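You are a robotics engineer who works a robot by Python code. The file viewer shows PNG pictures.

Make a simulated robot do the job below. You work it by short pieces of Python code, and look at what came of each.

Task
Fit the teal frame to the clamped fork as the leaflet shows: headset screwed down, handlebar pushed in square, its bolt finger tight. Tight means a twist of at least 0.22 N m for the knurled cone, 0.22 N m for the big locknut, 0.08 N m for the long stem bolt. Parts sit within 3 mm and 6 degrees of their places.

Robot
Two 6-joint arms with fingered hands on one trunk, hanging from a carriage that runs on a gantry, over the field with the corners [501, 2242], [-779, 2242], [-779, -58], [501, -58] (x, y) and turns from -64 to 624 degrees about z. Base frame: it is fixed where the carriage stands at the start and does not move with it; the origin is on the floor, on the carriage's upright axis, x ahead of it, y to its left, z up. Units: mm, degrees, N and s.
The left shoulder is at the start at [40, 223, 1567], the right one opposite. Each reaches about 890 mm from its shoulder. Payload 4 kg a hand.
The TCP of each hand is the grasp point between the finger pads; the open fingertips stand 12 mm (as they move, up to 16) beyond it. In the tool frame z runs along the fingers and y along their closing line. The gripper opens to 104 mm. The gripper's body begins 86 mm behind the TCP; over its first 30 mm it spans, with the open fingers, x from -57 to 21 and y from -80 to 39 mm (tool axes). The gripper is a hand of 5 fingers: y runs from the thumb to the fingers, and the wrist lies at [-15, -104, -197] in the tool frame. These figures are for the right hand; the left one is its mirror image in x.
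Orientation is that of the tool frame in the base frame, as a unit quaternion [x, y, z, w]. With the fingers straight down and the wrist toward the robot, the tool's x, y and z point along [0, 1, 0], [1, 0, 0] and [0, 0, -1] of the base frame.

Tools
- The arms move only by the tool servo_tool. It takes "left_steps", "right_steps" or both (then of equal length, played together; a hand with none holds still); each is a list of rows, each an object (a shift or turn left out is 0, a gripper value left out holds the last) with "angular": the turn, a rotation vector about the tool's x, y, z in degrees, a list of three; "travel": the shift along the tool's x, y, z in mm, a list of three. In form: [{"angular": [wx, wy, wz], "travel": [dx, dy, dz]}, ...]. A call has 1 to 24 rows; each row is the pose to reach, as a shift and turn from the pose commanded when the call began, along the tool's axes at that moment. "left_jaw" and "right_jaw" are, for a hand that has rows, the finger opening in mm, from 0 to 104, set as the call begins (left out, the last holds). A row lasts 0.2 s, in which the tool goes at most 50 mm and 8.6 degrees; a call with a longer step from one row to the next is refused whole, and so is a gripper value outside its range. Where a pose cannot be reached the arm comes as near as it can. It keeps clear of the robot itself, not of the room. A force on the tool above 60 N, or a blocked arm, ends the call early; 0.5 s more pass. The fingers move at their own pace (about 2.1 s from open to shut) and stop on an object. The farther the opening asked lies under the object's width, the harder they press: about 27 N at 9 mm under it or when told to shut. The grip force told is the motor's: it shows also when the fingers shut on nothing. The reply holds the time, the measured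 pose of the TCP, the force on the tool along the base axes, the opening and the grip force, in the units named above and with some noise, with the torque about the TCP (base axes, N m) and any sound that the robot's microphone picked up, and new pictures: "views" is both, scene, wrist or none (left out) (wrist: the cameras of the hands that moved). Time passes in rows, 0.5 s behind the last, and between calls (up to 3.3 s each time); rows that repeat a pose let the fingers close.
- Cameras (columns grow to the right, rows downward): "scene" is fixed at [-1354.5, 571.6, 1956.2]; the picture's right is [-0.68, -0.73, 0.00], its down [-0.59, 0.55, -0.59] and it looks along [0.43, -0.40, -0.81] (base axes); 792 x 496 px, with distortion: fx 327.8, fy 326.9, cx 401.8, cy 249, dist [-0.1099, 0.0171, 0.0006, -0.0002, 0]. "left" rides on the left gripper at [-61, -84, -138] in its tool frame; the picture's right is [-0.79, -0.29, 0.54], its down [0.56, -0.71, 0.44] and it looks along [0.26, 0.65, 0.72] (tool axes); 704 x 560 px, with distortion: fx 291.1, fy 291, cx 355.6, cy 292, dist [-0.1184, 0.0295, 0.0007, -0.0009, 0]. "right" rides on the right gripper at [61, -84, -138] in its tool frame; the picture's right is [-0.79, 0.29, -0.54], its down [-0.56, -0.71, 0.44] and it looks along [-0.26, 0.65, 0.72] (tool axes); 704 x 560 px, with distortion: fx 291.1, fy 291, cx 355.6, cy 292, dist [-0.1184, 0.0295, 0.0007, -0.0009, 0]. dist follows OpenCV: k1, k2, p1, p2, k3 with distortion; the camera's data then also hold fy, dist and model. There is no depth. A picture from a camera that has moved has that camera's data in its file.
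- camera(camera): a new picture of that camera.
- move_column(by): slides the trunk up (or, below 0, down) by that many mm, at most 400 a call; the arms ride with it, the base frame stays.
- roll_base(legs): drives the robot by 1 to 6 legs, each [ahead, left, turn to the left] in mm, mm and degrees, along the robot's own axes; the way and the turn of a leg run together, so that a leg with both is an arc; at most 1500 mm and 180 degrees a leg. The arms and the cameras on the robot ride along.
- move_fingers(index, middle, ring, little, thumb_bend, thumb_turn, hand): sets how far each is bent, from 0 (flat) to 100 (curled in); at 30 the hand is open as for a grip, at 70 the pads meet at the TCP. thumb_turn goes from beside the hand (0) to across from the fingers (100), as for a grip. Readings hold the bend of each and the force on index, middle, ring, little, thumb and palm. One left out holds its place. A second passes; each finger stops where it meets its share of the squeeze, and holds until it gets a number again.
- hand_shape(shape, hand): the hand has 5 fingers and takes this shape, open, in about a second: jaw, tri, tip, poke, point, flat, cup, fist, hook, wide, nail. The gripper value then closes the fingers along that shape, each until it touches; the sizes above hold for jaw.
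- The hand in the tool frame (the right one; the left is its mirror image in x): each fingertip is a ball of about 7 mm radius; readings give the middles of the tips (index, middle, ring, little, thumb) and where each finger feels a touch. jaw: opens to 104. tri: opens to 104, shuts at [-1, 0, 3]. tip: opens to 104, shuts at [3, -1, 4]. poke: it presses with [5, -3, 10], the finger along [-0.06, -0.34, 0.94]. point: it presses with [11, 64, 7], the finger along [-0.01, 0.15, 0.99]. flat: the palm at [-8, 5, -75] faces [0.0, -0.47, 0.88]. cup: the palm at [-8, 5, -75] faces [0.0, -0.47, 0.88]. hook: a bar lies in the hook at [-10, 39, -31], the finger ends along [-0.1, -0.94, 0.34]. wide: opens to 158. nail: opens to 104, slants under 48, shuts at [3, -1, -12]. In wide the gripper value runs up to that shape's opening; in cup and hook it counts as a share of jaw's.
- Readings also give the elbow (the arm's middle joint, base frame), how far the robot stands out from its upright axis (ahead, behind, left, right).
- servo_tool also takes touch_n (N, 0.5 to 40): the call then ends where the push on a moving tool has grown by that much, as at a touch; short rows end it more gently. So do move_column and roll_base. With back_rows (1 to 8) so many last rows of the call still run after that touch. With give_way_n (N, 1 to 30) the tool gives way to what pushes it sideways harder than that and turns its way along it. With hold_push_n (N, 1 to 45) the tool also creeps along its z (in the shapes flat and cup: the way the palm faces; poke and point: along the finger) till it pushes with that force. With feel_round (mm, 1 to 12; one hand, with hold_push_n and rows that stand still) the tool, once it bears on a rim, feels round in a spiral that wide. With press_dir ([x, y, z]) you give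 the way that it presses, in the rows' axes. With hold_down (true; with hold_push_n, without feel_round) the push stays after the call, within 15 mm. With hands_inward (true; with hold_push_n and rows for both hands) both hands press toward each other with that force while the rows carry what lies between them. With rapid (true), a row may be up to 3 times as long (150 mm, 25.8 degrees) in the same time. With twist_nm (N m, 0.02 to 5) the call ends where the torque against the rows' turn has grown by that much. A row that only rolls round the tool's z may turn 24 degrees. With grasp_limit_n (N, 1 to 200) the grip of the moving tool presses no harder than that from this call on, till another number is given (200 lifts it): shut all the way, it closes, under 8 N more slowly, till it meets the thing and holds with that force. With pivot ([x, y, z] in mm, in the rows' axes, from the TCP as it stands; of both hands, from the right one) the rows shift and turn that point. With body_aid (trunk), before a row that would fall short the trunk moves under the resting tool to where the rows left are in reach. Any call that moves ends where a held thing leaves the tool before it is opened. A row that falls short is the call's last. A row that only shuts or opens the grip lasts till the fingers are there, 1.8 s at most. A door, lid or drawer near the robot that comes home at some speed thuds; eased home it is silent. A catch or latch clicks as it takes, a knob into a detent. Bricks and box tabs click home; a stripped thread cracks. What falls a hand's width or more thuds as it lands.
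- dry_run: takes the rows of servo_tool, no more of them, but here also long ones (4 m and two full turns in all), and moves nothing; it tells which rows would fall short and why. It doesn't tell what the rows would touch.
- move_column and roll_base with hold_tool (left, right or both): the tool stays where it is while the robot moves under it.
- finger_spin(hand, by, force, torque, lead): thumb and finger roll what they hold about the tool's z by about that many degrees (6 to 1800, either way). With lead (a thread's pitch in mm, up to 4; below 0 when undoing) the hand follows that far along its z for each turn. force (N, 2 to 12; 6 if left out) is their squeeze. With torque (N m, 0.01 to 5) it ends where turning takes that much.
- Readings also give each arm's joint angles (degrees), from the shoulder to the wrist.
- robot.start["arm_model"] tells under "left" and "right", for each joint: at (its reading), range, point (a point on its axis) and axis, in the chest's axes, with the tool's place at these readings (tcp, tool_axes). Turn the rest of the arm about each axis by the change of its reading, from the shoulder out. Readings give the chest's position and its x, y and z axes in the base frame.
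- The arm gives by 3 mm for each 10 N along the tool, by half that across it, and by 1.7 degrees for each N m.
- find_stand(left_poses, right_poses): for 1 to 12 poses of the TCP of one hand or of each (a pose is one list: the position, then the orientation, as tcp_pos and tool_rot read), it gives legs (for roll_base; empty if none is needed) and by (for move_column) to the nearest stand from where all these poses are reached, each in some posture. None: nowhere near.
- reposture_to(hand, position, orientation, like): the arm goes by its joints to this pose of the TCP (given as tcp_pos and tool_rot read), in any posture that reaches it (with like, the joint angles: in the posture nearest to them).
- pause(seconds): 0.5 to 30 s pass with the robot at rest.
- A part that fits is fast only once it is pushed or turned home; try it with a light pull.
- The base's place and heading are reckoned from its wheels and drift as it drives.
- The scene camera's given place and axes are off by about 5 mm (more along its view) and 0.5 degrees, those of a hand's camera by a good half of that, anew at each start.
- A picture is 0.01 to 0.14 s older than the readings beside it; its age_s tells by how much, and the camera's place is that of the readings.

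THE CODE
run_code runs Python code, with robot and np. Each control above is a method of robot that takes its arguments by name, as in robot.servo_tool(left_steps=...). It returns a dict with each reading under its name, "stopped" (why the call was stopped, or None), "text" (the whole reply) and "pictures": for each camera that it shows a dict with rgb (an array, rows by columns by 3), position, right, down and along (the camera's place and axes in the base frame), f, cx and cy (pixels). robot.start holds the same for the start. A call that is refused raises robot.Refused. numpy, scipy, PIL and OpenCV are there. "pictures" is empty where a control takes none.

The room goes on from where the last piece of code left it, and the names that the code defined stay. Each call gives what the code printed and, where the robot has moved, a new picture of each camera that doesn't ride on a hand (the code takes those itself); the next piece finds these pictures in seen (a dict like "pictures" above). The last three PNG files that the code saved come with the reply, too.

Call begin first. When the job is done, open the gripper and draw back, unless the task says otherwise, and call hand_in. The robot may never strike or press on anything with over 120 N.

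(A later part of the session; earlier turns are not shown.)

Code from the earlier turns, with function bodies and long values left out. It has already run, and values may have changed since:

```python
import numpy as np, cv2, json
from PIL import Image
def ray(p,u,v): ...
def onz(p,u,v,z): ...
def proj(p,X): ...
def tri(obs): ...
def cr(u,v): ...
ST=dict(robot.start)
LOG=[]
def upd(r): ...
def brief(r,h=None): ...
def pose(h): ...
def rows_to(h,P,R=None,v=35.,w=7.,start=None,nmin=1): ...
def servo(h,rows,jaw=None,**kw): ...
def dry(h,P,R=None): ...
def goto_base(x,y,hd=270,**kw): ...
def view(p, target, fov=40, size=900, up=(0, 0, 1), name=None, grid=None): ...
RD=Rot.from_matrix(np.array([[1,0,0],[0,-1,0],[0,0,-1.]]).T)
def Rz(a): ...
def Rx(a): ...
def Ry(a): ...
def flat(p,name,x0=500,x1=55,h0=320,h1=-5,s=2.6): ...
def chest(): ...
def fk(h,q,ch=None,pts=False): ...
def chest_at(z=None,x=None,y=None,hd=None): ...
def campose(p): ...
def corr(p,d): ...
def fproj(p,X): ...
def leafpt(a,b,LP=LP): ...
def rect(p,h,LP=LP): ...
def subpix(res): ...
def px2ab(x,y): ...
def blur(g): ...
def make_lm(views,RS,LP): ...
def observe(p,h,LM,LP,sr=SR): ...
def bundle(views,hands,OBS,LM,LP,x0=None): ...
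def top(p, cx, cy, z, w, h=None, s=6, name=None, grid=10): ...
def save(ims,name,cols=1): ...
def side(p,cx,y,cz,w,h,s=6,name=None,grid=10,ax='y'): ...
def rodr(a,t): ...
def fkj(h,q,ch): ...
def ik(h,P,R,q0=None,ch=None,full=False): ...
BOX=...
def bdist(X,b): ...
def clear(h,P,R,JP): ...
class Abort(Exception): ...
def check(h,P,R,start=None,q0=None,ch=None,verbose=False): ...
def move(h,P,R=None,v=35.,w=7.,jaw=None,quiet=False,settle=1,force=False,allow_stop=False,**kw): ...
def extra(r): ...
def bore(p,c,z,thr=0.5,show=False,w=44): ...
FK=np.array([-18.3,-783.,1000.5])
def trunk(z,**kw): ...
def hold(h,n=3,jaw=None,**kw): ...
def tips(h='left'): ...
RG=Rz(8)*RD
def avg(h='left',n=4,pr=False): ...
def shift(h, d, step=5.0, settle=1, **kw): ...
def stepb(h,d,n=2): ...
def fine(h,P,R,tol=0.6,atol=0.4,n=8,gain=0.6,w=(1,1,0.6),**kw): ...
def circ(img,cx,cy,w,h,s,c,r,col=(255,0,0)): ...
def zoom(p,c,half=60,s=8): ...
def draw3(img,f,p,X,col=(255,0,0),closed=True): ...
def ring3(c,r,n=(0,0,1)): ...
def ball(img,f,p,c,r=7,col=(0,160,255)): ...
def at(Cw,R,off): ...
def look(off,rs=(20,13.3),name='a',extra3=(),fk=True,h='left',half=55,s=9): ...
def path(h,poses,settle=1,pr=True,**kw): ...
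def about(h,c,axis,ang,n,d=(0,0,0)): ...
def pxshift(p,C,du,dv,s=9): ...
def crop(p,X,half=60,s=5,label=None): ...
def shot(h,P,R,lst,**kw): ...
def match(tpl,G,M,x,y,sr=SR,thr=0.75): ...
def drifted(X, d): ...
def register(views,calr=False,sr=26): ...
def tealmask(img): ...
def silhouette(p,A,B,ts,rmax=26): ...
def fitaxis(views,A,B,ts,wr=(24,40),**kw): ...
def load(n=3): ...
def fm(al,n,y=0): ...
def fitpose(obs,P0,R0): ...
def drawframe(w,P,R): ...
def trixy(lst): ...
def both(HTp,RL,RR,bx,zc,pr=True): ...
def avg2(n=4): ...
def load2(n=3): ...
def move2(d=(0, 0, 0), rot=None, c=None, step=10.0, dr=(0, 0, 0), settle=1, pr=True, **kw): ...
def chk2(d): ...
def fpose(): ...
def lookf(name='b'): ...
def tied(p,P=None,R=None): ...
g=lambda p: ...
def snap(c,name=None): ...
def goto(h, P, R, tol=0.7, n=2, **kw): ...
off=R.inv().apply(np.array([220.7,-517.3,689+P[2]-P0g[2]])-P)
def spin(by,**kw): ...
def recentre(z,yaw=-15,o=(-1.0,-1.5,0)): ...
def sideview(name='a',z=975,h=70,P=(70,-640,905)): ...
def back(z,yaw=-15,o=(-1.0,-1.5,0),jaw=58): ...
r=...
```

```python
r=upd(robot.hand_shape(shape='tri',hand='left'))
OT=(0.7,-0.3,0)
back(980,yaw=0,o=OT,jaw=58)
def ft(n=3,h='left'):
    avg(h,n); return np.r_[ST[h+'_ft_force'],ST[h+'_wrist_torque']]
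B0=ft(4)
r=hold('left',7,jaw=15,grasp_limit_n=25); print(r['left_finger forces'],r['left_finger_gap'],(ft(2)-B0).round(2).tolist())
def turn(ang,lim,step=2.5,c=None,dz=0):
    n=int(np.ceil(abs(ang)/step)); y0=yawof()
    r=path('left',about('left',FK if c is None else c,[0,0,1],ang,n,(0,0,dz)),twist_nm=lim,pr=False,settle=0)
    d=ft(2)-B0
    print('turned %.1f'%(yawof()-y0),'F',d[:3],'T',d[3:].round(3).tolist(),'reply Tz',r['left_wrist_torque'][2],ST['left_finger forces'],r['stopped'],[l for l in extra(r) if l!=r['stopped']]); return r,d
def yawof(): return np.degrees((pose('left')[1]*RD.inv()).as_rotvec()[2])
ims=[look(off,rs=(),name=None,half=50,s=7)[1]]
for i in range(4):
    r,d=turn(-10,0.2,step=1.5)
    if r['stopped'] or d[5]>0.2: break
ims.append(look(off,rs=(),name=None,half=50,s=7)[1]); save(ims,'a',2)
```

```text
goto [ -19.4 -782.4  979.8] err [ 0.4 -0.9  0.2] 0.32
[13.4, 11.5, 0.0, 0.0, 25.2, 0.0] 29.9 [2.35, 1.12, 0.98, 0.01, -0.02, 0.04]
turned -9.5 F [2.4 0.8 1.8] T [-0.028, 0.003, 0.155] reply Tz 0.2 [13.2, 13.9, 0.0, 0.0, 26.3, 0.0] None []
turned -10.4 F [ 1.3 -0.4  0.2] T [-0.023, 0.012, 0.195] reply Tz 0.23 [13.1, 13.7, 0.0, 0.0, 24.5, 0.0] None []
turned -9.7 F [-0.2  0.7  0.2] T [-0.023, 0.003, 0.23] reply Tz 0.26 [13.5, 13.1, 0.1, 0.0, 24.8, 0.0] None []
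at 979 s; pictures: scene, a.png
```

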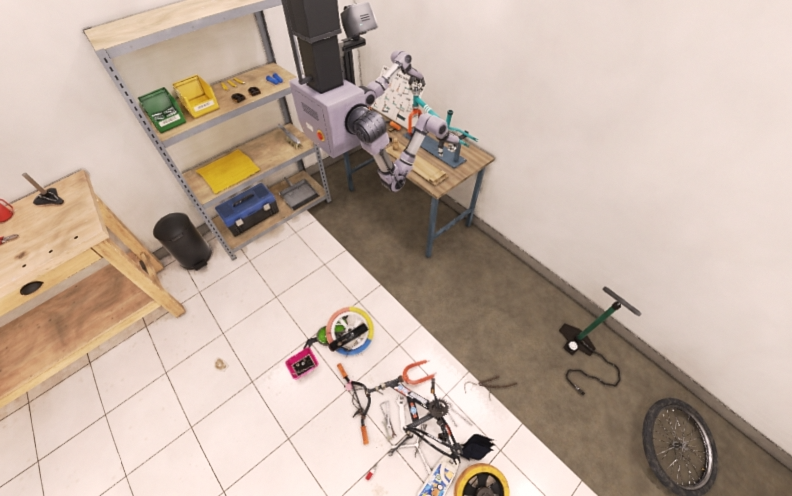

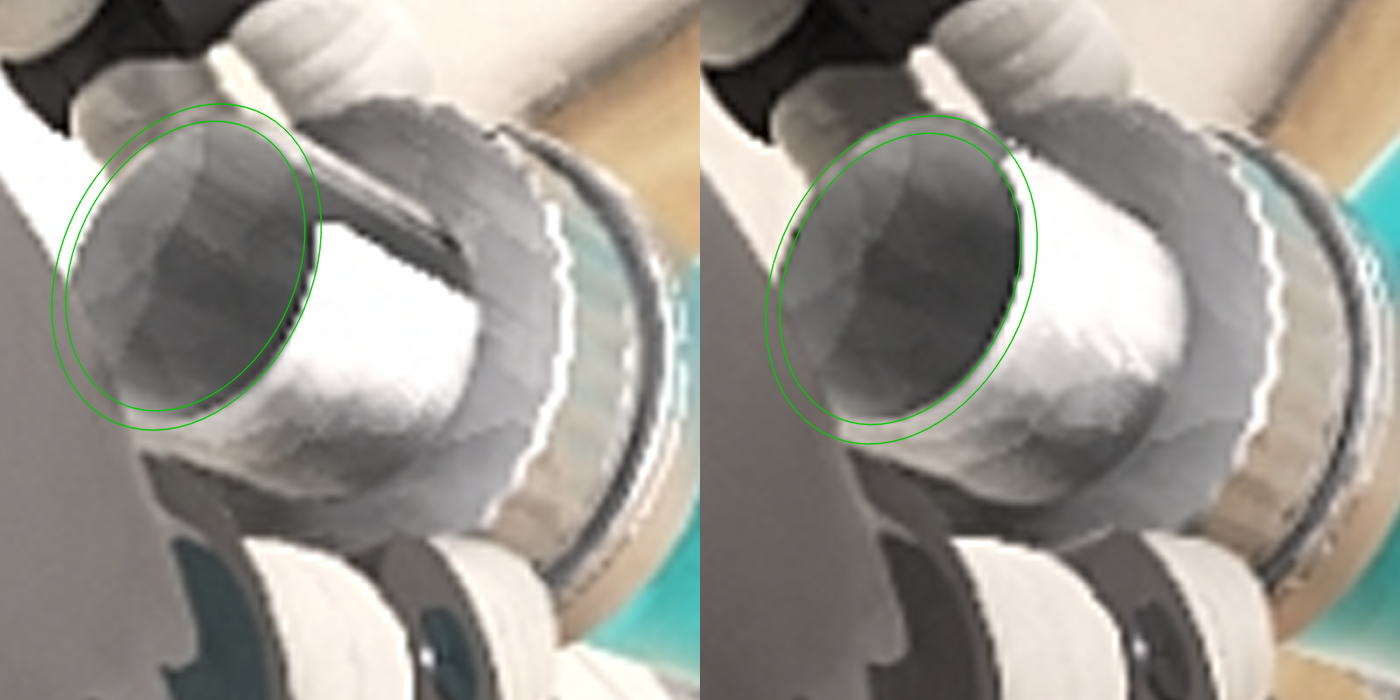

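```python
hold('left',3,jaw=56); recentre(980,yaw=0,o=OT)
B0=ft(5)
r=hold('left',7,jaw=15,grasp_limit_n=25); print(r['left_finger forces'],r['left_finger_gap'],(ft(2)-B0).round(2).tolist())
for i in range(6):
    r,d=turn(-8,0.4,step=1.5)
    if r['stopped'] or d[5]>0.33: break
print((ft(5)-B0).round(3).tolist())
look(off,rs=(),name='b',half=50,s=7);
```

```text
goto [ -18.7 -784.1  980.8] err [-0.3  0.8 -0.8] 0.25
[12.3, 12.4, 0.0, 0.1, 24.6, 0.0] 30.8 [-0.09, 1.03, -0.47, -0.01, -0.0, -0.01]
turned -7.3 F [1.6 1.  0.3] T [0.036, -0.024, 0.244] reply Tz 0.26 [11.1, 13.9, 0.0, 0.0, 24.4, 0.0] None []
turned -8.1 F [1.1 1.2 0.3] T [0.056, -0.014, 0.264] reply Tz 0.31 [11.0, 14.8, 0.0, 0.0, 25.1, 0.0] None []
turned -7.7 F [-0.1 -1.5  0.1] T [-0.004, 0.011, 0.304] reply Tz 0.28 [12.0, 15.1, 0.0, 0.1, 23.8, 0.0] None []
turned -8.0 F [-0.8 -0.1  0.2] T [0.031, 0.016, 0.324] reply Tz 0.31 [11.9, 14.6, 0.1, 0.1, 24.5, 0.1] None []
turned -8.0 F [-0.  -0.8 -0.7] T [-0.004, -0.009, 0.369] reply Tz 0.35 [11.8, 16.1, 0.0, 0.1, 24.5, 0.0] None []
[0.22, -1.58, -0.24, 0.006, 0.01, 0.362]
at 1004 s; pictures: scene, b.png
```

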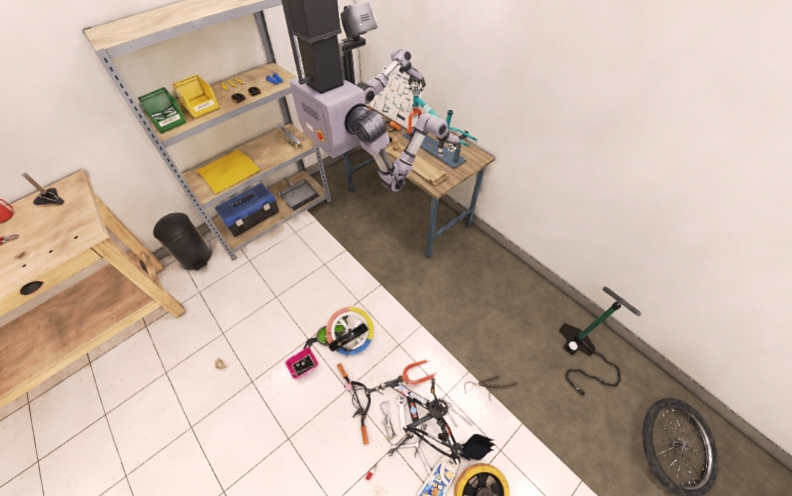

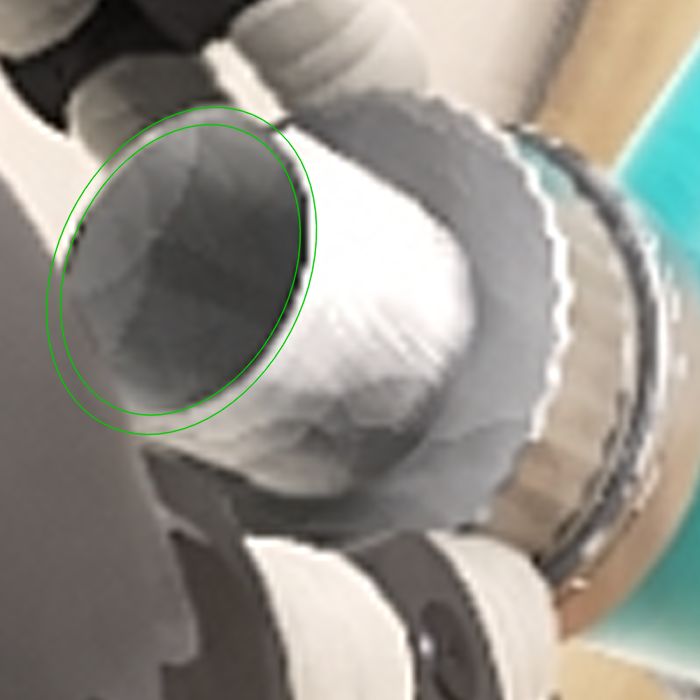

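```python
hold('left',3,jaw=58)
path('left',about('left',FK,[0,0,1],30,6),touch_n=4,pr=False)
move('left',[FK[0],FK[1],1045],v=12,quiet=True,touch_n=4)
move('left',[100,-640,1030],RD,quiet=True)
r=upd(robot.hand_shape(shape='tip',hand='left'))
move('left',[280,-580,800],RG,quiet=True,jaw=54)
VW=[]
shot('left',[340,-610,720],RG,VW)
shot('left',[330,-640,730],Rz(-20)*RD,VW)
shot('left',[281,-519,730],RG,VW)
save([top(v,277,-517,680,50,s=9,grid=5) for v in VW],'a',3)
```

```text
skip [330, -640, 730] 3.2 33 (np.float64(144.49353194775662), 'shelf')
at 1019 s; pictures: scene, a.png
```

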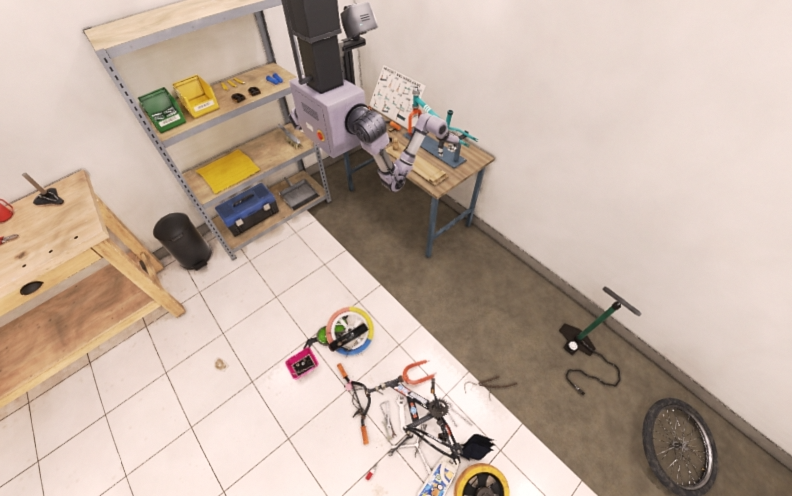

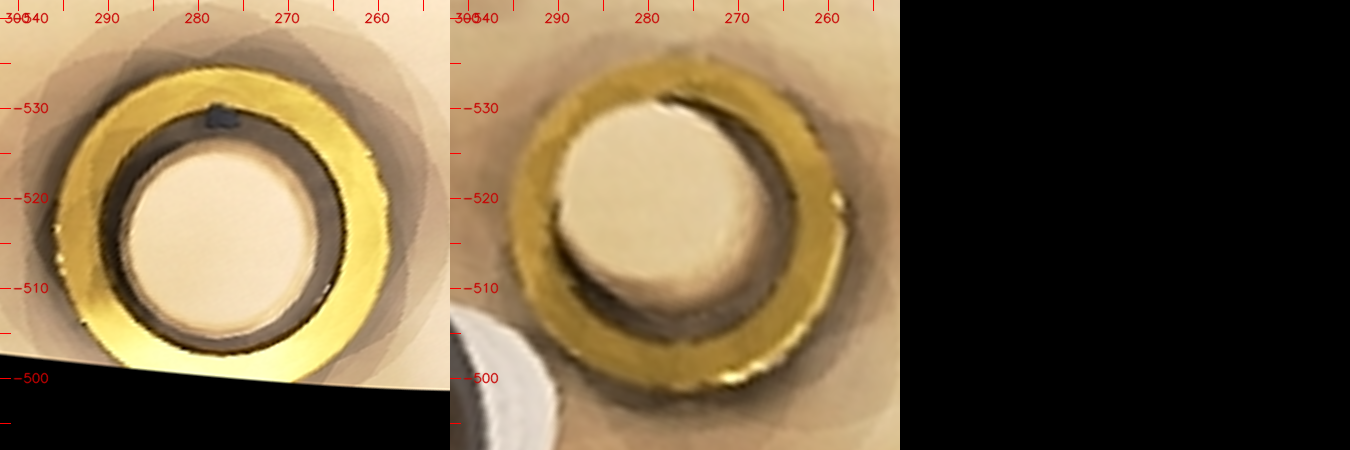

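```python
R70=Rz(70)*RD
Cb=np.array([277.1,-517.2,682.8]); Pg=Cb-R70.apply([-3.5,-1.6,0])
move('left',Pg+[0,0,45],R70,quiet=True,jaw=47); p=snap('left'); a=top(p,277,-517,680,50,s=12,grid=5); circ(a,277,-517,50,50,12,Cb,18.4); print(ST['left_finger_gap'],tips()[[0,4]],ST['left_joint angles']); save([a],'a')
```

```text
46.6 [[ 305.4 -531.6  724.1]
 [ 249.3 -504.5  724.6]] [5.7, 21.6, 0.0, 84.2, -13.5, -77.0, 71.9]
at 1021 s; pictures: scene, a.png
```

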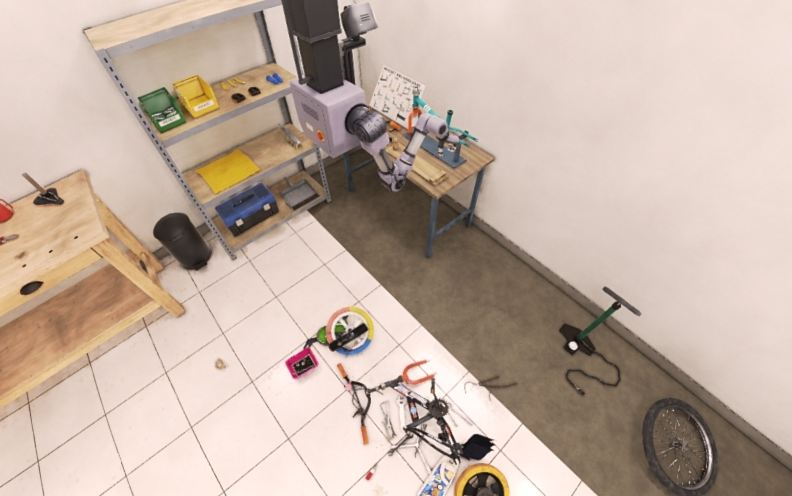

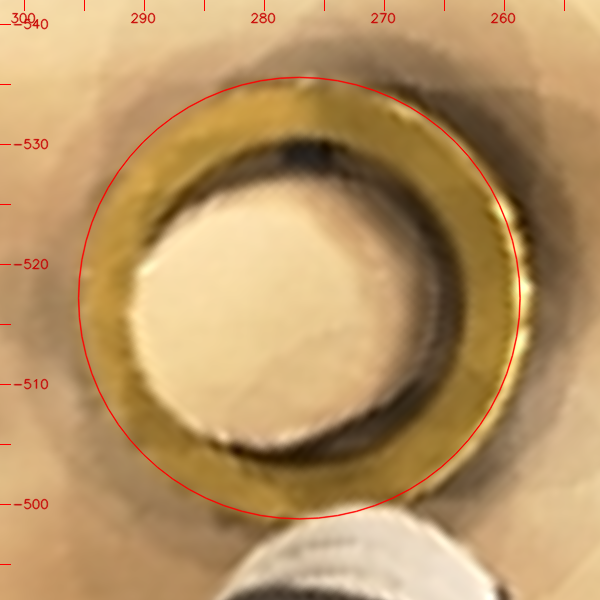

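```python
print(pose('left'), Pg, Cb)
print(BOX)
```

```text
(array([ 279.6, -514.7,  727.6]), Rotation.from_matrix(array([[ 0.3,  0.9,  0. ],
                            [ 0.9, -0.3, -0. ],
                            [-0. ,  0. , -1. ]]))) [ 279.8 -514.5  682.8] [ 277.1 -517.2  682.8]
{'shelf': ([455, -315, 0], [800, 600, 1650]), 'wall': ([-3000, -1500, 0], [2000, -985, 3000]), 'table': ([-560, -1000, 560], [490, -460, 662]), 'fork': ([-35, -835, 660], [0, -735, 1002]), 'rest': ([-450, -860, 660], [-400, -710, 870]), 'leaf': ([58, -990, 660], [495, -870, 945])}
at 1021 s; pictures: none, as the robot has not moved
```

```python
p=snap('left','a')
img=top(p,277,-517,680,70,70,s=10); circ(img,277,-517,70,70,10,(276.9,-517.1),18.5); save([img],'b')
```

```text
at 1021 s; pictures: a.png, b.png
```

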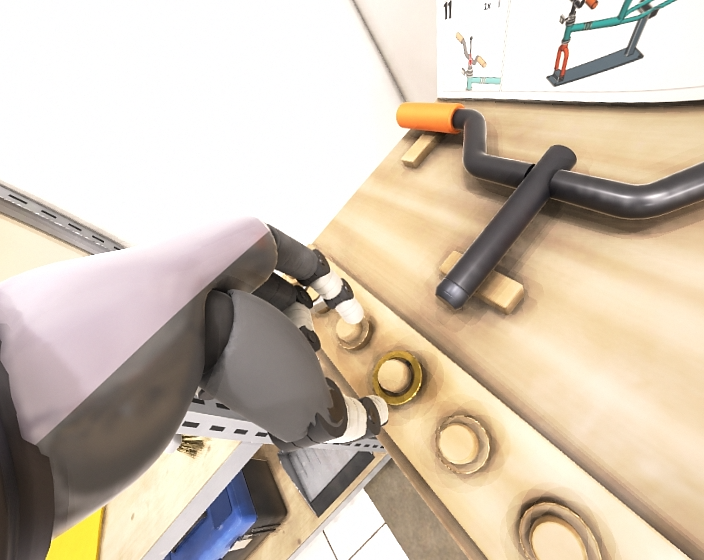

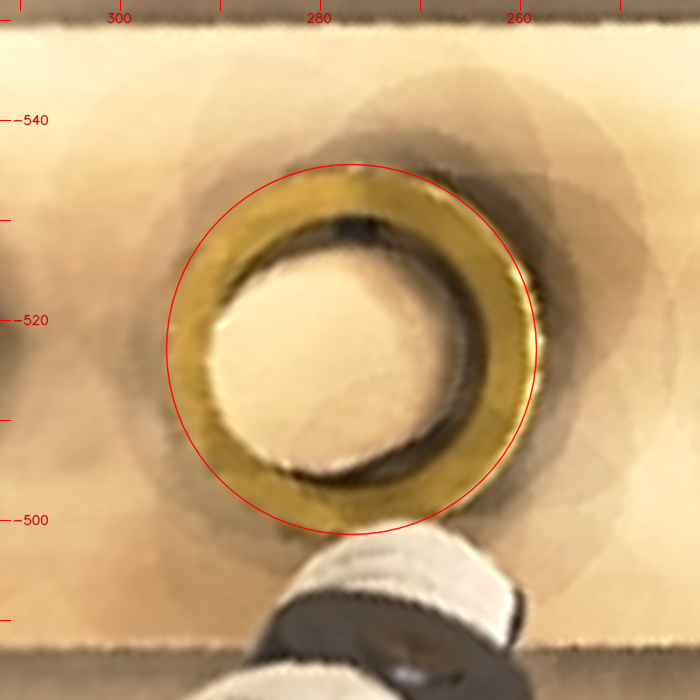

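```python
Cb=np.array([276.8,-517.1,682.8]); Pg=Cb-R70.apply([-3.5,-1.6,0])
move('left',Pg+[0,0,15],R70,v=8,quiet=True,touch_n=4)
goto('left',Pg,R70,touch_n=4)
print(tips('left'))
p=snap('left','a')
img=top(p,277,-517,680,80,80,s=10); circ(img,277,-517,80,80,10,(276.9,-517.1),18.5); save([img],'b')
```

```text
goto [ 279.7 -513.7  682.4] err [-0.2 -0.6  0.4] 0.12
[[ 305.4 -530.7  678.9]
 [ 279.4 -503.2  730.2]
 [ 281.7 -486.1  737.5]
 [ 284.4 -470.9  744.2]
 [ 249.3 -503.5  679.4]]
at 1025 s; pictures: scene, a.png, b.png
```

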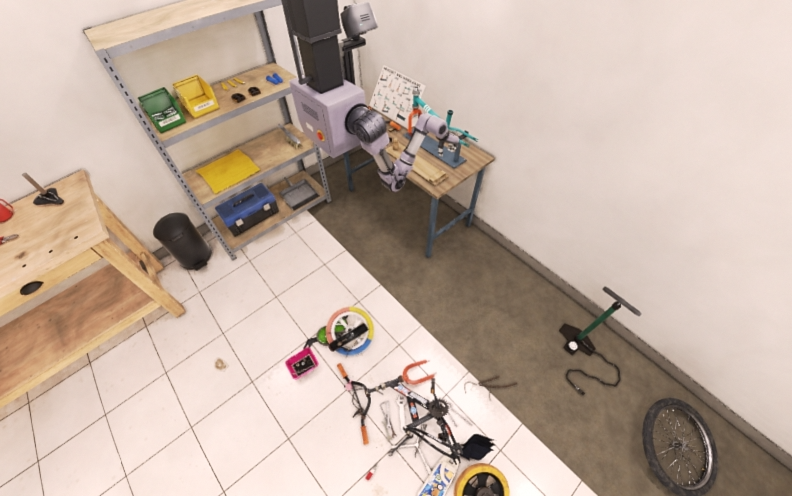

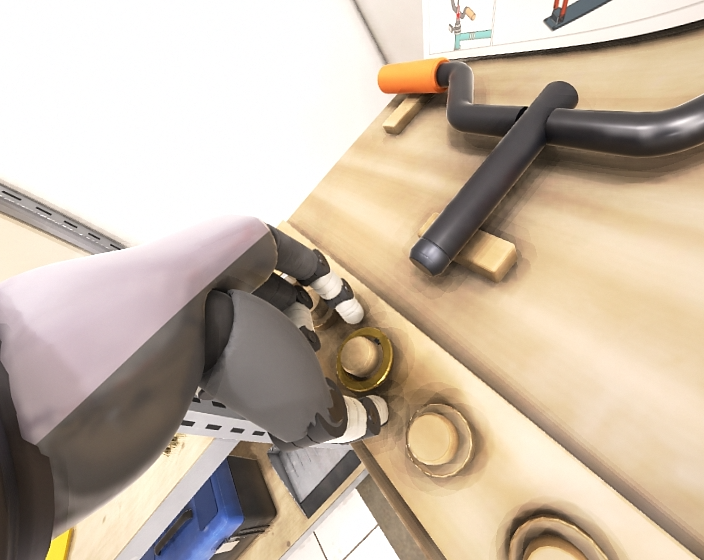

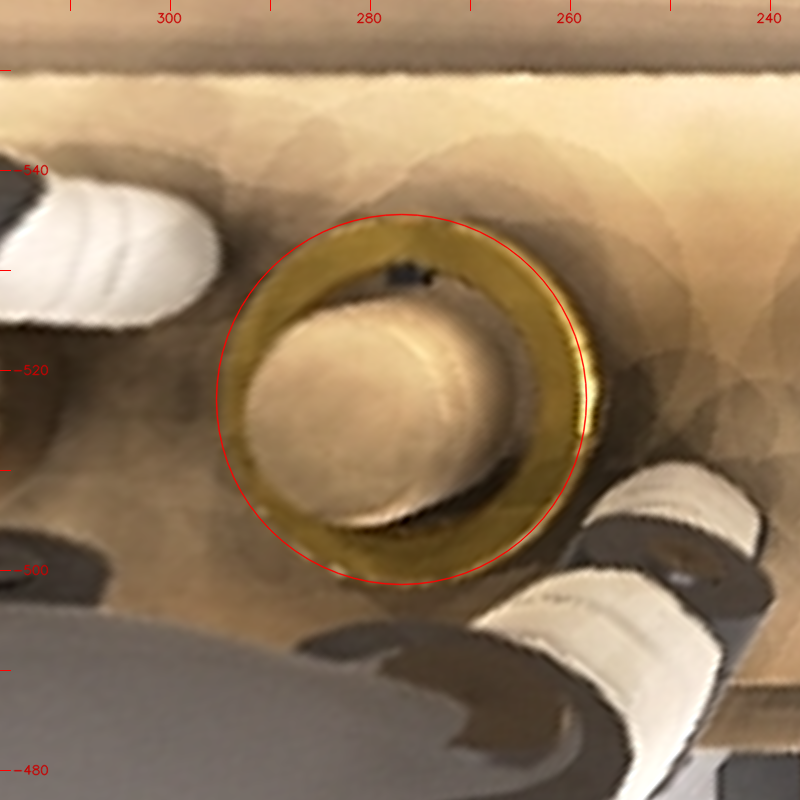

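```python
r=hold('left',10,jaw=20,grasp_limit_n=5)
print(r['left_finger_gap'],r['left_finger forces'],r['left_ft_force'],extra(r)); print(tips('left'))
p=snap('left'); i1=top(p,277,-517,680,80,80,s=7); circ(i1,277,-517,80,80,7,(276.9,-517.1),18.5)
r=shift('left',[0,0,5],step=1.5)
p=snap('left'); i2=top(p,277,-517,685,80,80,s=7); circ(i2,277,-517,80,80,7,(276.9,-517.1),18.5)
save([i1,i2],'b',2)
```

```text
30.7 [4.3, 0.1, 0.1, 0.0, 4.5, 0.1] [-0.3, 0.6, 0.2] []
[[ 298.2 -528.4  677.4]
 [ 281.1 -503.2  738.8]
 [ 284.1 -485.8  745.3]
 [ 287.1 -470.8  750.3]
 [ 256.  -505.   677.8]]
left [280.4, -514.4, 688.9] F=[0.9, 0.3, 0.1] T=[-0.01, 0.01, -0.04] gap=25.1 ff=[3.6, 0.0, 0.0, 0.1, 3.5, 0.0] stop=None []
at 1028 s; pictures: scene, b.png
```

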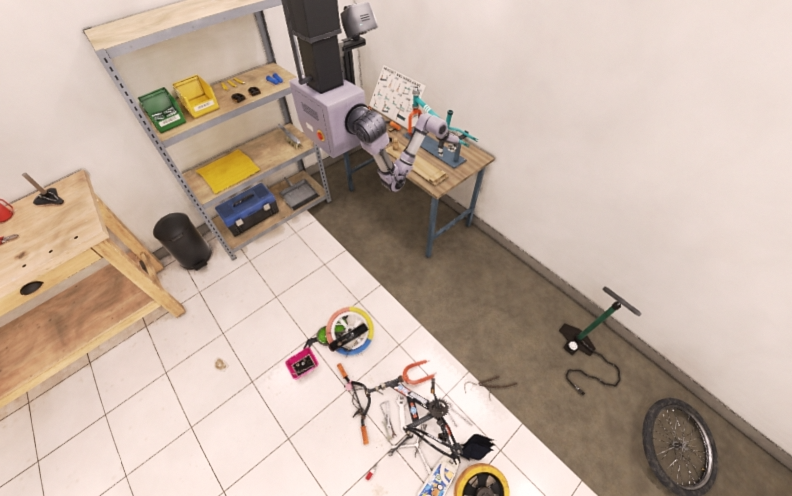

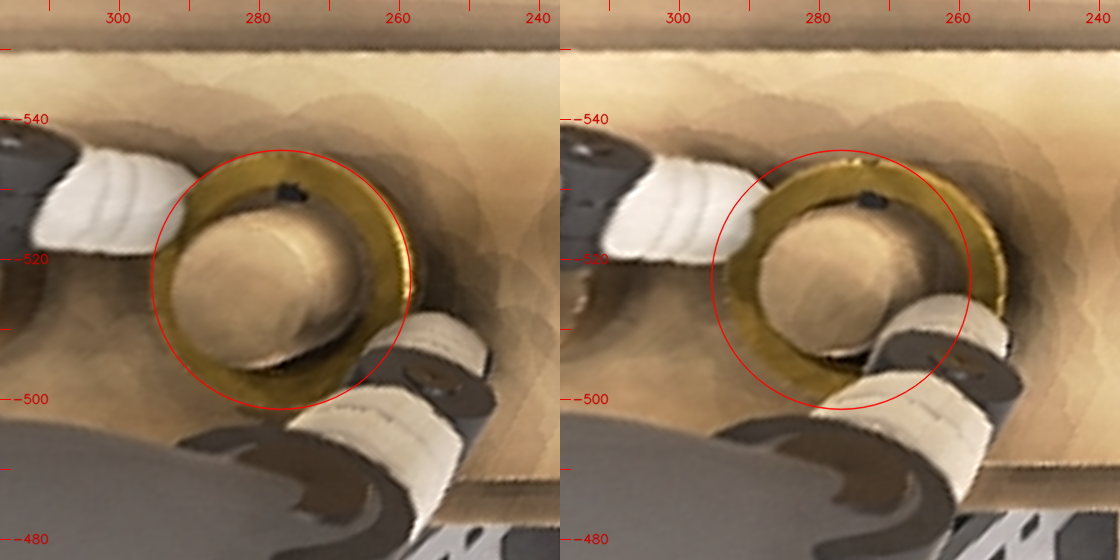

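```python
print(tips('left')); print({k:v for k,v in ST.items() if k.startswith('left')})
p=snap('left'); 
img,f=zoom(p,fproj(p,[277,-517,680])[0],55,9)
draw3(img,f,p,ring3([276.5,-517.1,680],18.5))
Image.fromarray(img).save('a.png')
print(LOG[-1]['text'] if isinstance(LOG[-1],dict) and 'text' in LOG[-1] else LOG[-1])
```

```text
[[ 295.  -526.4  683.8]
 [ 282.5 -503.6  745.3]
 [ 285.5 -486.3  751.8]
 [ 288.5 -471.2  756.9]
 [ 261.2 -507.4  684.8]]
{'left_tcp_pos': array([ 281.1, -514.3,  688. ]), 'left_tool_rot': array([ 0.8,  0.6, -0. ,  0. ]), 'left_ft_force': [0.9, 0.3, 0.1], 'left_wrist_torque': [-0.01, 0.01, -0.04], 'left_finger_gap': 25.1, 'left_gripper_force': 4.5, 'left_shape': 'tip', 'left_bend': [62.0, 100.0, 100.0, 100.0, 59.0, 100.0], 'left_finger forces': [3.6, 0.0, 0.0, 0.1, 3.5, 0.0], 'left_fingertips': [[-6.7, 17.2, 4.3], [10.4, -2.2, -57.3], [27.7, -5.3, -63.8], [42.9, -7.6, -68.9], [-0.3, -21.0, 3.2]], 'left_joint angles': [6.4, 19.8, 0.0, 76.3, -15.9, -70.1, 73.8], 'left_elbow': [101.0, -164.4, 911.8], "left joints allow a turn about the tool's z of": [140.0, -80.0], 'left_mean force': [-0.11, 0.06, 0.06], 'left hand out of reach, approached as far as the arm can': "row 7 (row 7: the arm would meet the robot's body; short by 0.0 mm and 5.0 degrees)", 'left_touch': [[-6.8, 12.4, 5.7], None, None, None, [1.6, -20.7, 10.1]]}
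clock: 1028.4
left_tcp_pos: [280.4, -514.4, 688.9]
left_tool_rot: [0.819, 0.574, 0.0, 0.001]
left_ft_force: [0.9, 0.3, 0.1]
left_wrist_torque: [-0.01, 0.01, -0.04]
left_finger_gap: 25.1
left_gripper_force: 4.5
left_shape: tip
left_bend: [62.0, 100.0, 100.0, 100.0, 59.0, 100.0]
left_finger forces: [3.6, 0.0, 0.0, 0.1, 3.5, 0.0]
left_fingertips: [[-6.7, 17.2, 4.3], [10.4, -2.2, -57.3], [27.7, -5.3, -63.8], [42.9, -7.6, -68.9], [-0.3, -21.0, 3.2]]
left_touch: [[-6.8, 12.4, 5.7], -, -, -, [1.6, -20.7, 10.1]]
left_joint angles: [6.4, 19.8, 0.0, 76.3, -15.9, -70.1, 73.8]
left_elbow: [101.0, -164.4, 911.8]
right_tcp_pos: [-511.6, -519.6, 934.1]
right_tool_rot: [1.0, -0.003, -0.003, 0.0]
right_ft_force: [0.5, -0.6, 0.4]
right_wrist_torque: [-0.03, -0.02, -0.01]
right_finger_gap: 53.2
right_gripper_force: 0.1
right_shape: tri
right_bend: [49.0, 49.0, 95.0, 96.0, 50.0, 100.0]
right_finger forces: [0.0, 0.1, 0.0, 0.0, 0.0, 0.0]
right_fingertips: [[9.2, 34.3, 4.4], [-10.0, 33.5, 3.9], [-26.5, -6.6, -54.9], [-41.6, -8.7, -62.0], [0.5, -34.9, 3.4]]
right_joint angles: [13.0, 0.5, 0.0, 130.0, 0.0, -106.0, 0.4]
right_elbow: [-462.8, -205.6, 902.5]
left joints allow a turn about the tool's z of: [140.0, -80.0]
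trunk travel left (down, up): [-403.0, 397.0]
robot x, y, heading: [-237.1, -55.9, -89.8]
stands out: [528.0, 94.0, 567.0, 335.0]
chest position: [-237.2, -57.8, 1229.7]
chest axes: [[0.0022, -1.0, 0.0001], [1.0, 0.0022, 0.0002], [-0.0002, 0.0001, 1.0]]
stops so far: 1
at 1028 s; pictures: a.png
```

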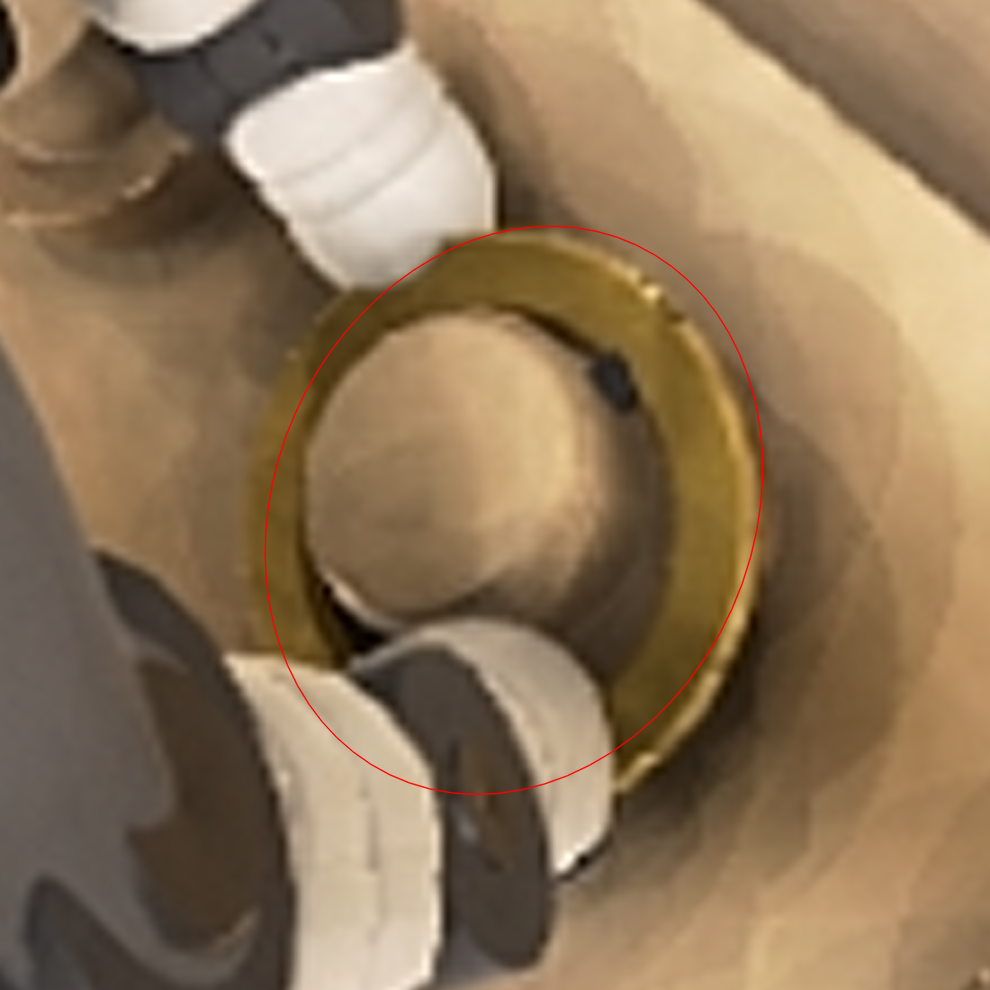

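```python
for L in LOG[-4:]:
    t=L['text'] if isinstance(L,dict) else L
    print('\n'.join(l for l in t.split('\n') if any(k in l for k in ['clock','left_tcp','left_touch','left_fingertips','left_finger','left_ft']))); print()
# earlier ring picks
n=0
for L in LOG:
    t=L['text'] if isinstance(L,dict) else L
    ls=t.split('\n')
    if any('left_shape: tip' in l for l in ls) and any(l.startswith('left_touch') and '[[' in l for l in ls):
        z=[l for l in ls if l.startswith('left_tcp_pos')][0]
        if float(z.split(',')[-1].strip(' ]'))<720:
            print(' | '.join(l for l in ls if any(k in l for k in ['clock','left_tcp','left_touch','left_finger_gap'])))
```

```text
clock: 1024.0
left_tcp_pos: [279.6, -513.8, 681.3]
left_ft_force: [0.4, -0.4, 0.2]
left_finger_gap: 46.6
left_finger forces: [0.1, 0.1, 0.1, 0.0, 0.1, 0.0]
left_fingertips: [[-7.2, 30.0, 3.5], [9.8, -3.8, -47.9], [26.6, -7.4, -55.2], [41.8, -10.0, -61.9], [-0.7, -32.0, 2.9]]

clock: 1024.5
left_tcp_pos: [279.6, -513.8, 681.4]
left_ft_force: [0.4, 0.3, 0.5]
left_finger_gap: 46.6
left_finger forces: [0.0, 0.0, 0.0, 0.0, 0.0, 0.0]
left_fingertips: [[-7.2, 30.0, 3.5], [9.8, -3.8, -47.9], [26.6, -7.4, -55.2], [41.8, -10.0, -61.9], [-0.7, -32.0, 2.9]]

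clock: 1027.3
left_tcp_pos: [279.7, -513.8, 681.5]
left_ft_force: [-0.3, 0.6, 0.2]
left_finger_gap: 30.7
left_finger forces: [4.3, 0.1, 0.1, 0.0, 4.5, 0.1]
left_fingertips: [[-7.4, 22.4, 4.1], [10.4, -2.2, -57.3], [27.7, -5.3, -63.8], [42.9, -7.6, -68.9], [0.2, -25.3, 3.7]]
left_touch: [[-7.8, 16.9, 4.5], -, -, -, [0.6, -19.4, 4.1]]

clock: 1028.4
left_tcp_pos: [280.4, -514.4, 688.9]
left_ft_force: [0.9, 0.3, 0.1]
left_finger_gap: 25.1
left_finger forces: [3.6, 0.0, 0.0, 0.1, 3.5, 0.0]
left_fingertips: [[-6.7, 17.2, 4.3], [10.4, -2.2, -57.3], [27.7, -5.3, -63.8], [42.9, -7.6, -68.9], [-0.3, -21.0, 3.2]]
left_touch: [[-6.8, 12.4, 5.7], -, -, -, [1.6, -20.7, 10.1]]

clock: 189.1 | left_tcp_pos: [339.9, -519.4, 683.9] | left_finger_gap: 33.7 | left_touch: [[-8.7, 17.4, 4.0], -, -, -, [-1.9, -21.6, 2.9]]
clock: 191.8 | left_tcp_pos: [341.7, -521.6, 709.0] | left_finger_gap: 33.9 | left_touch: [[-8.2, 16.9, 3.6], -, -, -, [-2.5, -20.6, 3.6]]
clock: 242.2 | left_tcp_pos: [163.8, -518.3, 683.8] | left_finger_gap: 37.8 | left_touch: [[-6.1, 19.7, 4.6], -, -, -, [0.1, -21.9, 2.7]]
clock: 244.8 | left_tcp_pos: [164.5, -517.3, 708.3] | left_finger_gap: 37.8 | left_touch: [[-6.0, 19.2, 3.1], -, -, -, [-0.2, -21.8, 3.3]]
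clock: 617.7 | left_tcp_pos: [454.5, -515.7, 683.8] | left_finger_gap: 36.2 | left_touch: [[-7.7, 18.1, 4.3], -, -, -, [-0.2, -22.4, 2.6]]
clock: 620.4 | left_tcp_pos: [454.2, -515.3, 707.8] | left_finger_gap: 36.2 | left_touch: [[-7.7, 18.2, 4.0], -, -, -, [0.9, -22.0, 2.9]]
clock: 654.1 | left_tcp_pos: [222.0, -518.8, 687.3] | left_finger_gap: 36.3 | left_touch: [[-6.4, 18.9, 4.1], -, -, -, [0.0, -23.3, 3.1]]
clock: 657.0 | left_tcp_pos: [221.1, -519.3, 717.8] | left_finger_gap: 36.3 | left_touch: [[-5.9, 19.2, 3.3], -, -, -, [1.7, -22.8, 2.6]]
clock: 1027.3 | left_tcp_pos: [279.7, -513.8, 681.5] | left_finger_gap: 30.7 | left_touch: [[-7.8, 16.9, 4.5], -, -, -, [0.6, -19.4, 4.1]]
clock: 1028.4 | left_tcp_pos: [280.4, -514.4, 688.9] | left_finger_gap: 25.1 | left_touch: [[-6.8, 12.4, 5.7], -, -, -, [1.6, -20.7, 10.1]]
at 1028 s; pictures: none, as the robot has not moved
```

```python
r=hold('left',5,jaw=44)
Cb=np.array([276.6,-517.1,679.6]); Pg=Cb-R70.apply([-3.7,-1.5,0])
move('left',Pg+[0,0,2],R70,v=2,quiet=True,touch_n=3)
goto('left',Pg,R70,touch_n=3)
print(tips('left'),ft(3),ST['left_finger forces'],ST['left_tcp_pos'])
p=snap('left')
img=top(p,277,-517,678,80,80,s=10); circ(img,277,-517,80,80,10,(276.6,-517.1),18.5); save([img],'b')
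```

```text
left at [ 280.6 -515.4  680.5] err 2.1mm 0.1deg F=[-0.1, 0.5, 0.8] gap=43.7 stop=stopped in row 5 (left hand): the force on the tool changed by as much as was asked; the commanded pose now lies on the row's line, as far along as the tool got ["stopped in row 5 (left hand): the force on the tool changed by as much as was asked; the commanded pose now lies on the row's line, as far along as the tool got"]
Traceback (most recent call last):
  File "code122", line 3, in <module>
    move('left',Pg+[0,0,2],R70,v=2,quiet=True,touch_n=3)
    ~~~~^^^^^^^^^^^^^^^^^^^^^^^^^^^^^^^^^^^^^^^^^^^^^^^^
  File "code24", line 57, in move
    if not allow_stop and (r['stopped'] or e>10 or ea>4): raise Abort('move did not finish')
                                                          ^^^^^^^^^^^^^^^^^^^^^^^^^^^^^^^^^^
Abort: move did not finish
at 1032 s; pictures: scene
```

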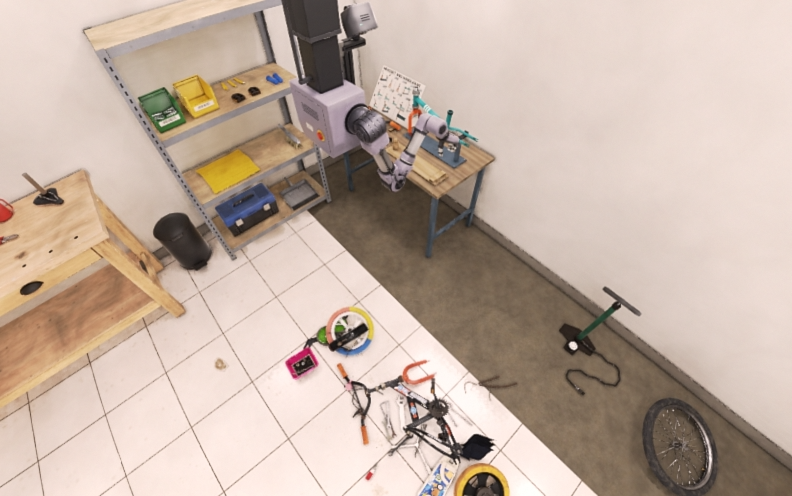

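```python
print(ft(3),ST['left_finger forces'],ST['left_tcp_pos'],ST.get('left_touch'));print(tips('left'))
print([l for l in (LOG[-1]['text'] if isinstance(LOG[-1],dict) else LOG[-1]).split('\n') if 'touch' in l or 'left_tcp' in l])
p=snap('left','a');print(pose('left')[0])
img=top(p,277,-517,678,80,80,s=10); circ(img,277,-517,80,80,10,(276.6,-517.1),18.5); save([img],'b')
```

```text
[ 0.3 -0.4  0.3  0.   0.   0. ] [0.0, 0.1, 0.0, 0.0, 0.8, 0.1] [ 280.8 -515.2  680.5] [None, None, None, None, [-3.7, -34.1, 11.7]]
[[ 304.7 -531.9  676.7]
 [ 280.5 -504.6  728.2]
 [ 283.5 -487.8  735.4]
 [ 285.9 -472.2  742.5]
 [ 252.7 -505.1  677.7]]
['left_tcp_pos: [280.7, -515.2, 680.5]', 'left_touch: [-, -, -, -, [-3.7, -34.1, 11.7]]']
[ 280.  -515.2  681.1]
at 1034 s; pictures: scene, a.png, b.png
```

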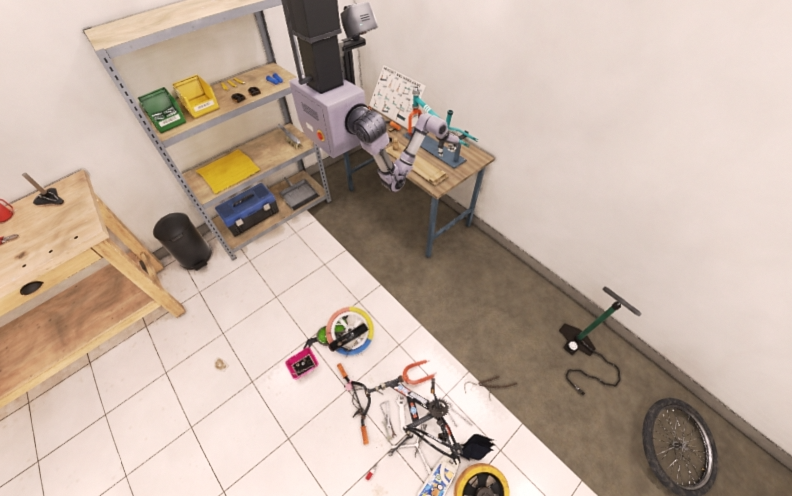

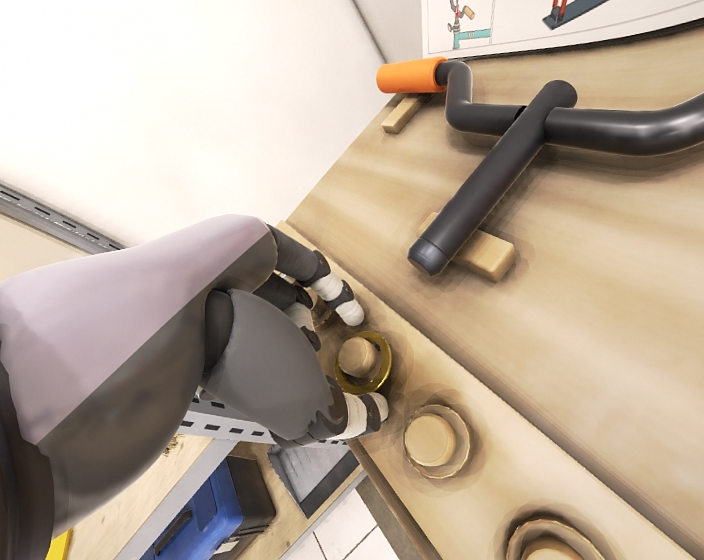

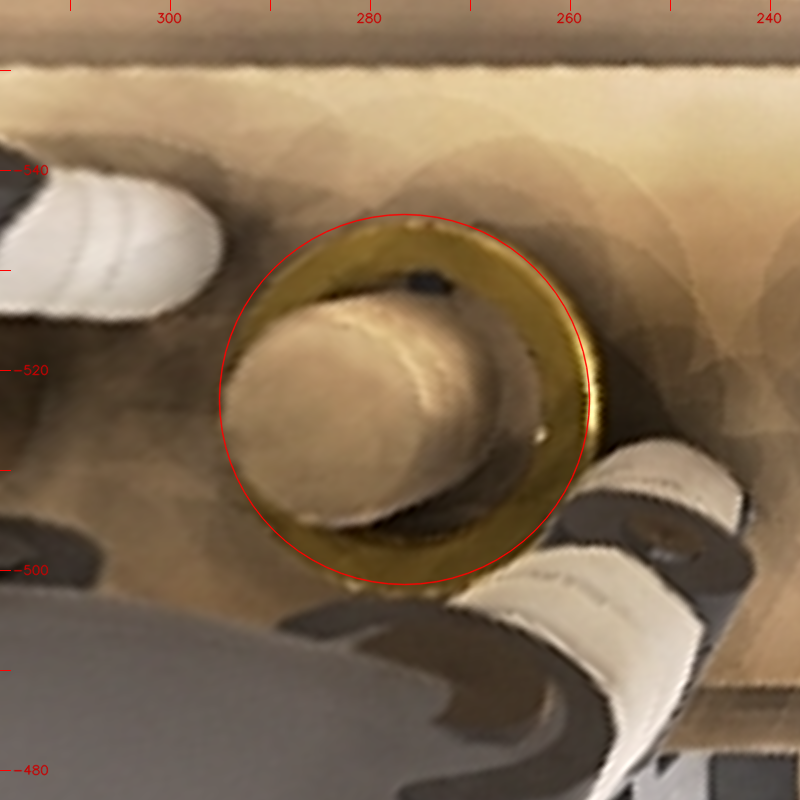

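```python
def tch():
    t=LOG[-1]['text'] if isinstance(LOG[-1],dict) else LOG[-1]
    return [l for l in t.split('\n') if l.startswith('left_touch')]
def st(tag=''):
    print(tag,ST['left_tcp_pos'],'gap',ST['left_finger_gap'],ST['left_finger forces'],'F',ST['left_ft_force'],np.array(ST['left_fingertips'])[[0,4]].tolist(),tch())
r=shift('left',[-0.8,0.2,0],step=1); st()
r=hold('left',10,jaw=20,grasp_limit_n=3.5); st('closed')
p=snap('left'); i1=top(p,277,-517,678,80,80,s=7); circ(i1,277,-517,80,80,7,(276.6,-517.1),18.5)
r=servo('left',[dict(travel=[0,0,-0.5]),dict(travel=[0,0,-1.0]),dict(travel=[0,0,-1.5])]); st('up')
p=snap('left'); i2=top(p,277,-517,679.5,80,80,s=7); circ(i2,277,-517,80,80,7,(276.6,-517.1),18.5)
save([i1,i2],'b',2)
```

```text
left [278.9, -514.8, 681.9] F=[0.2, -0.5, -0.3] T=[0.01, 0.03, 0.0] gap=43.2 ff=[0.1, 0.0, 0.0, 0.1, 0.3, 0.0] stop=None []
 [278.9, -514.8, 681.9] gap 43.2 [0.1, 0.0, 0.0, 0.1, 0.3, 0.0] F [0.2, -0.5, -0.3] [[-7.6, 28.2, 3.8], [0.5, -30.1, 2.6]] []
closed [278.7, -515.0, 682.3] gap 29.3 [3.6, 0.1, 0.0, 0.0, 3.6, 0.0] F [-0.1, 0.0, -0.9] [[-6.7, 22.0, 5.8], [-0.5, -24.2, 2.7]] ['left_touch: [[-7.1, 17.1, 4.3], -, -, -, [-0.6, -17.5, 3.3]]']
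up [278.4, -515.7, 683.1] gap 29.3 [3.7, 0.0, 0.1, 0.0, 3.5, 0.0] F [-0.8, -0.2, 0.2] [[-6.7, 22.0, 5.8], [-0.5, -24.2, 2.7]] ['left_touch: [[-7.2, 16.8, 4.1], -, -, -, [0.3, -17.8, 3.1]]']
at 1038 s; pictures: scene, b.png
```

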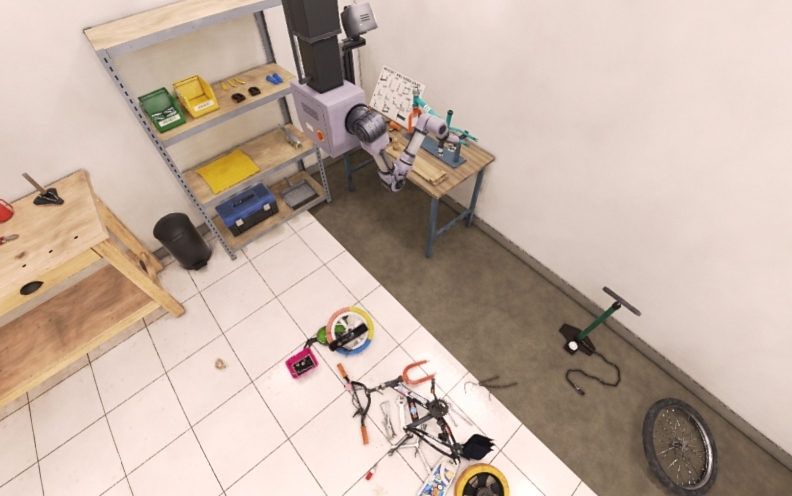

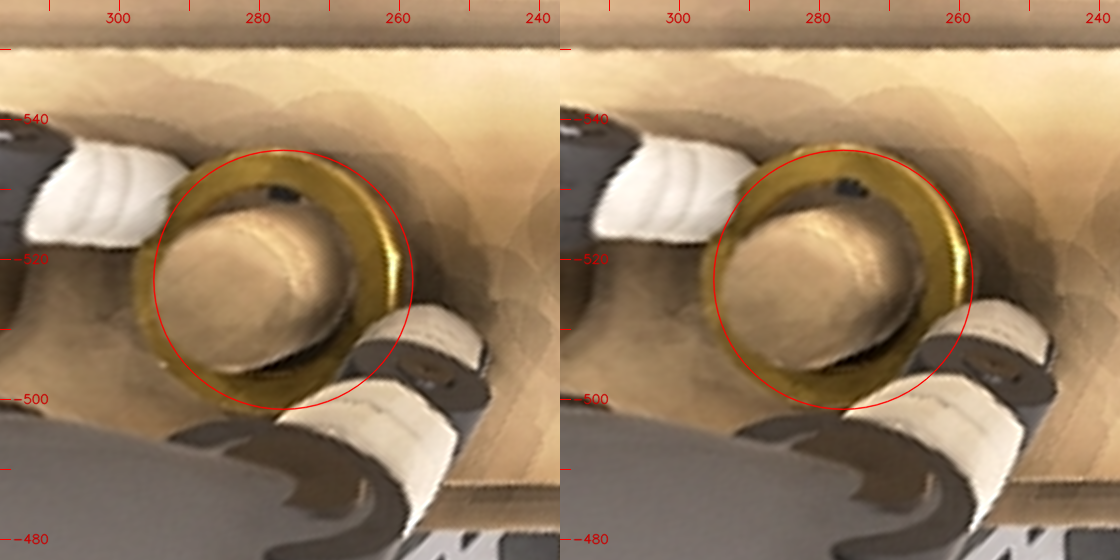

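```python
ims=[]
for d in ([-0.5,0,3],[0,0,4],[0,0,8]):
    r=shift('left',d,step=0.6 if d[2]<5 else 1.2); st()
    p=snap('left'); z=pose('left')[0][2]-2.7; i2=top(p,277,-517,z,80,80,s=6); circ(i2,277,-517,80,80,6,(276.6,-517.1),18.5); ims.append(i2)
    if ST['left_finger_gap']<27.5: break
save(ims,'b',len(ims))
```

```text
left [278.9, -515.3, 687.1] F=[0.0, -0.8, -0.4] T=[0.02, 0.0, 0.0] gap=29.3 ff=[3.6, 0.0, 0.0, 0.0, 3.6, 0.0] stop=None []
 [278.9, -515.3, 687.1] gap 29.3 [3.6, 0.0, 0.0, 0.0, 3.6, 0.0] F [0.0, -0.8, -0.4] [[-6.7, 22.0, 5.8], [-0.5, -24.2, 2.7]] ['left_touch: [[-6.7, 16.6, 3.3], -, -, -, [0.3, -18.3, 3.0]]']
left [278.8, -514.1, 690.0] F=[-0.9, -0.4, 0.1] T=[0.02, 0.0, -0.04] gap=29.3 ff=[3.5, 0.0, 0.0, 0.0, 3.5, 0.1] stop=None []
 [278.8, -514.1, 690.0] gap 29.3 [3.5, 0.0, 0.0, 0.0, 3.5, 0.1] F [-0.9, -0.4, 0.1] [[-6.7, 22.0, 5.8], [-0.5, -24.2, 2.7]] ['left_touch: [[-7.7, 17.5, 3.4], -, -, -, [0.2, -18.3, 3.3]]']
left [278.4, -515.1, 696.8] F=[0.5, -0.1, 0.2] T=[-0.01, 0.01, -0.01] gap=29.3 ff=[3.6, 0.0, 0.1, 0.0, 3.6, 0.1] stop=None []
 [278.4, -515.1, 696.8] gap 29.3 [3.6, 0.0, 0.1, 0.0, 3.6, 0.1] F [0.5, -0.1, 0.2] [[-6.7, 22.0, 5.8], [-0.5, -24.2, 2.7]] ['left_touch: [[-7.0, 17.3, 3.1], -, -, -, [0.0, -17.7, 2.1]]']
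at 1043 s; pictures: scene, b.png
```

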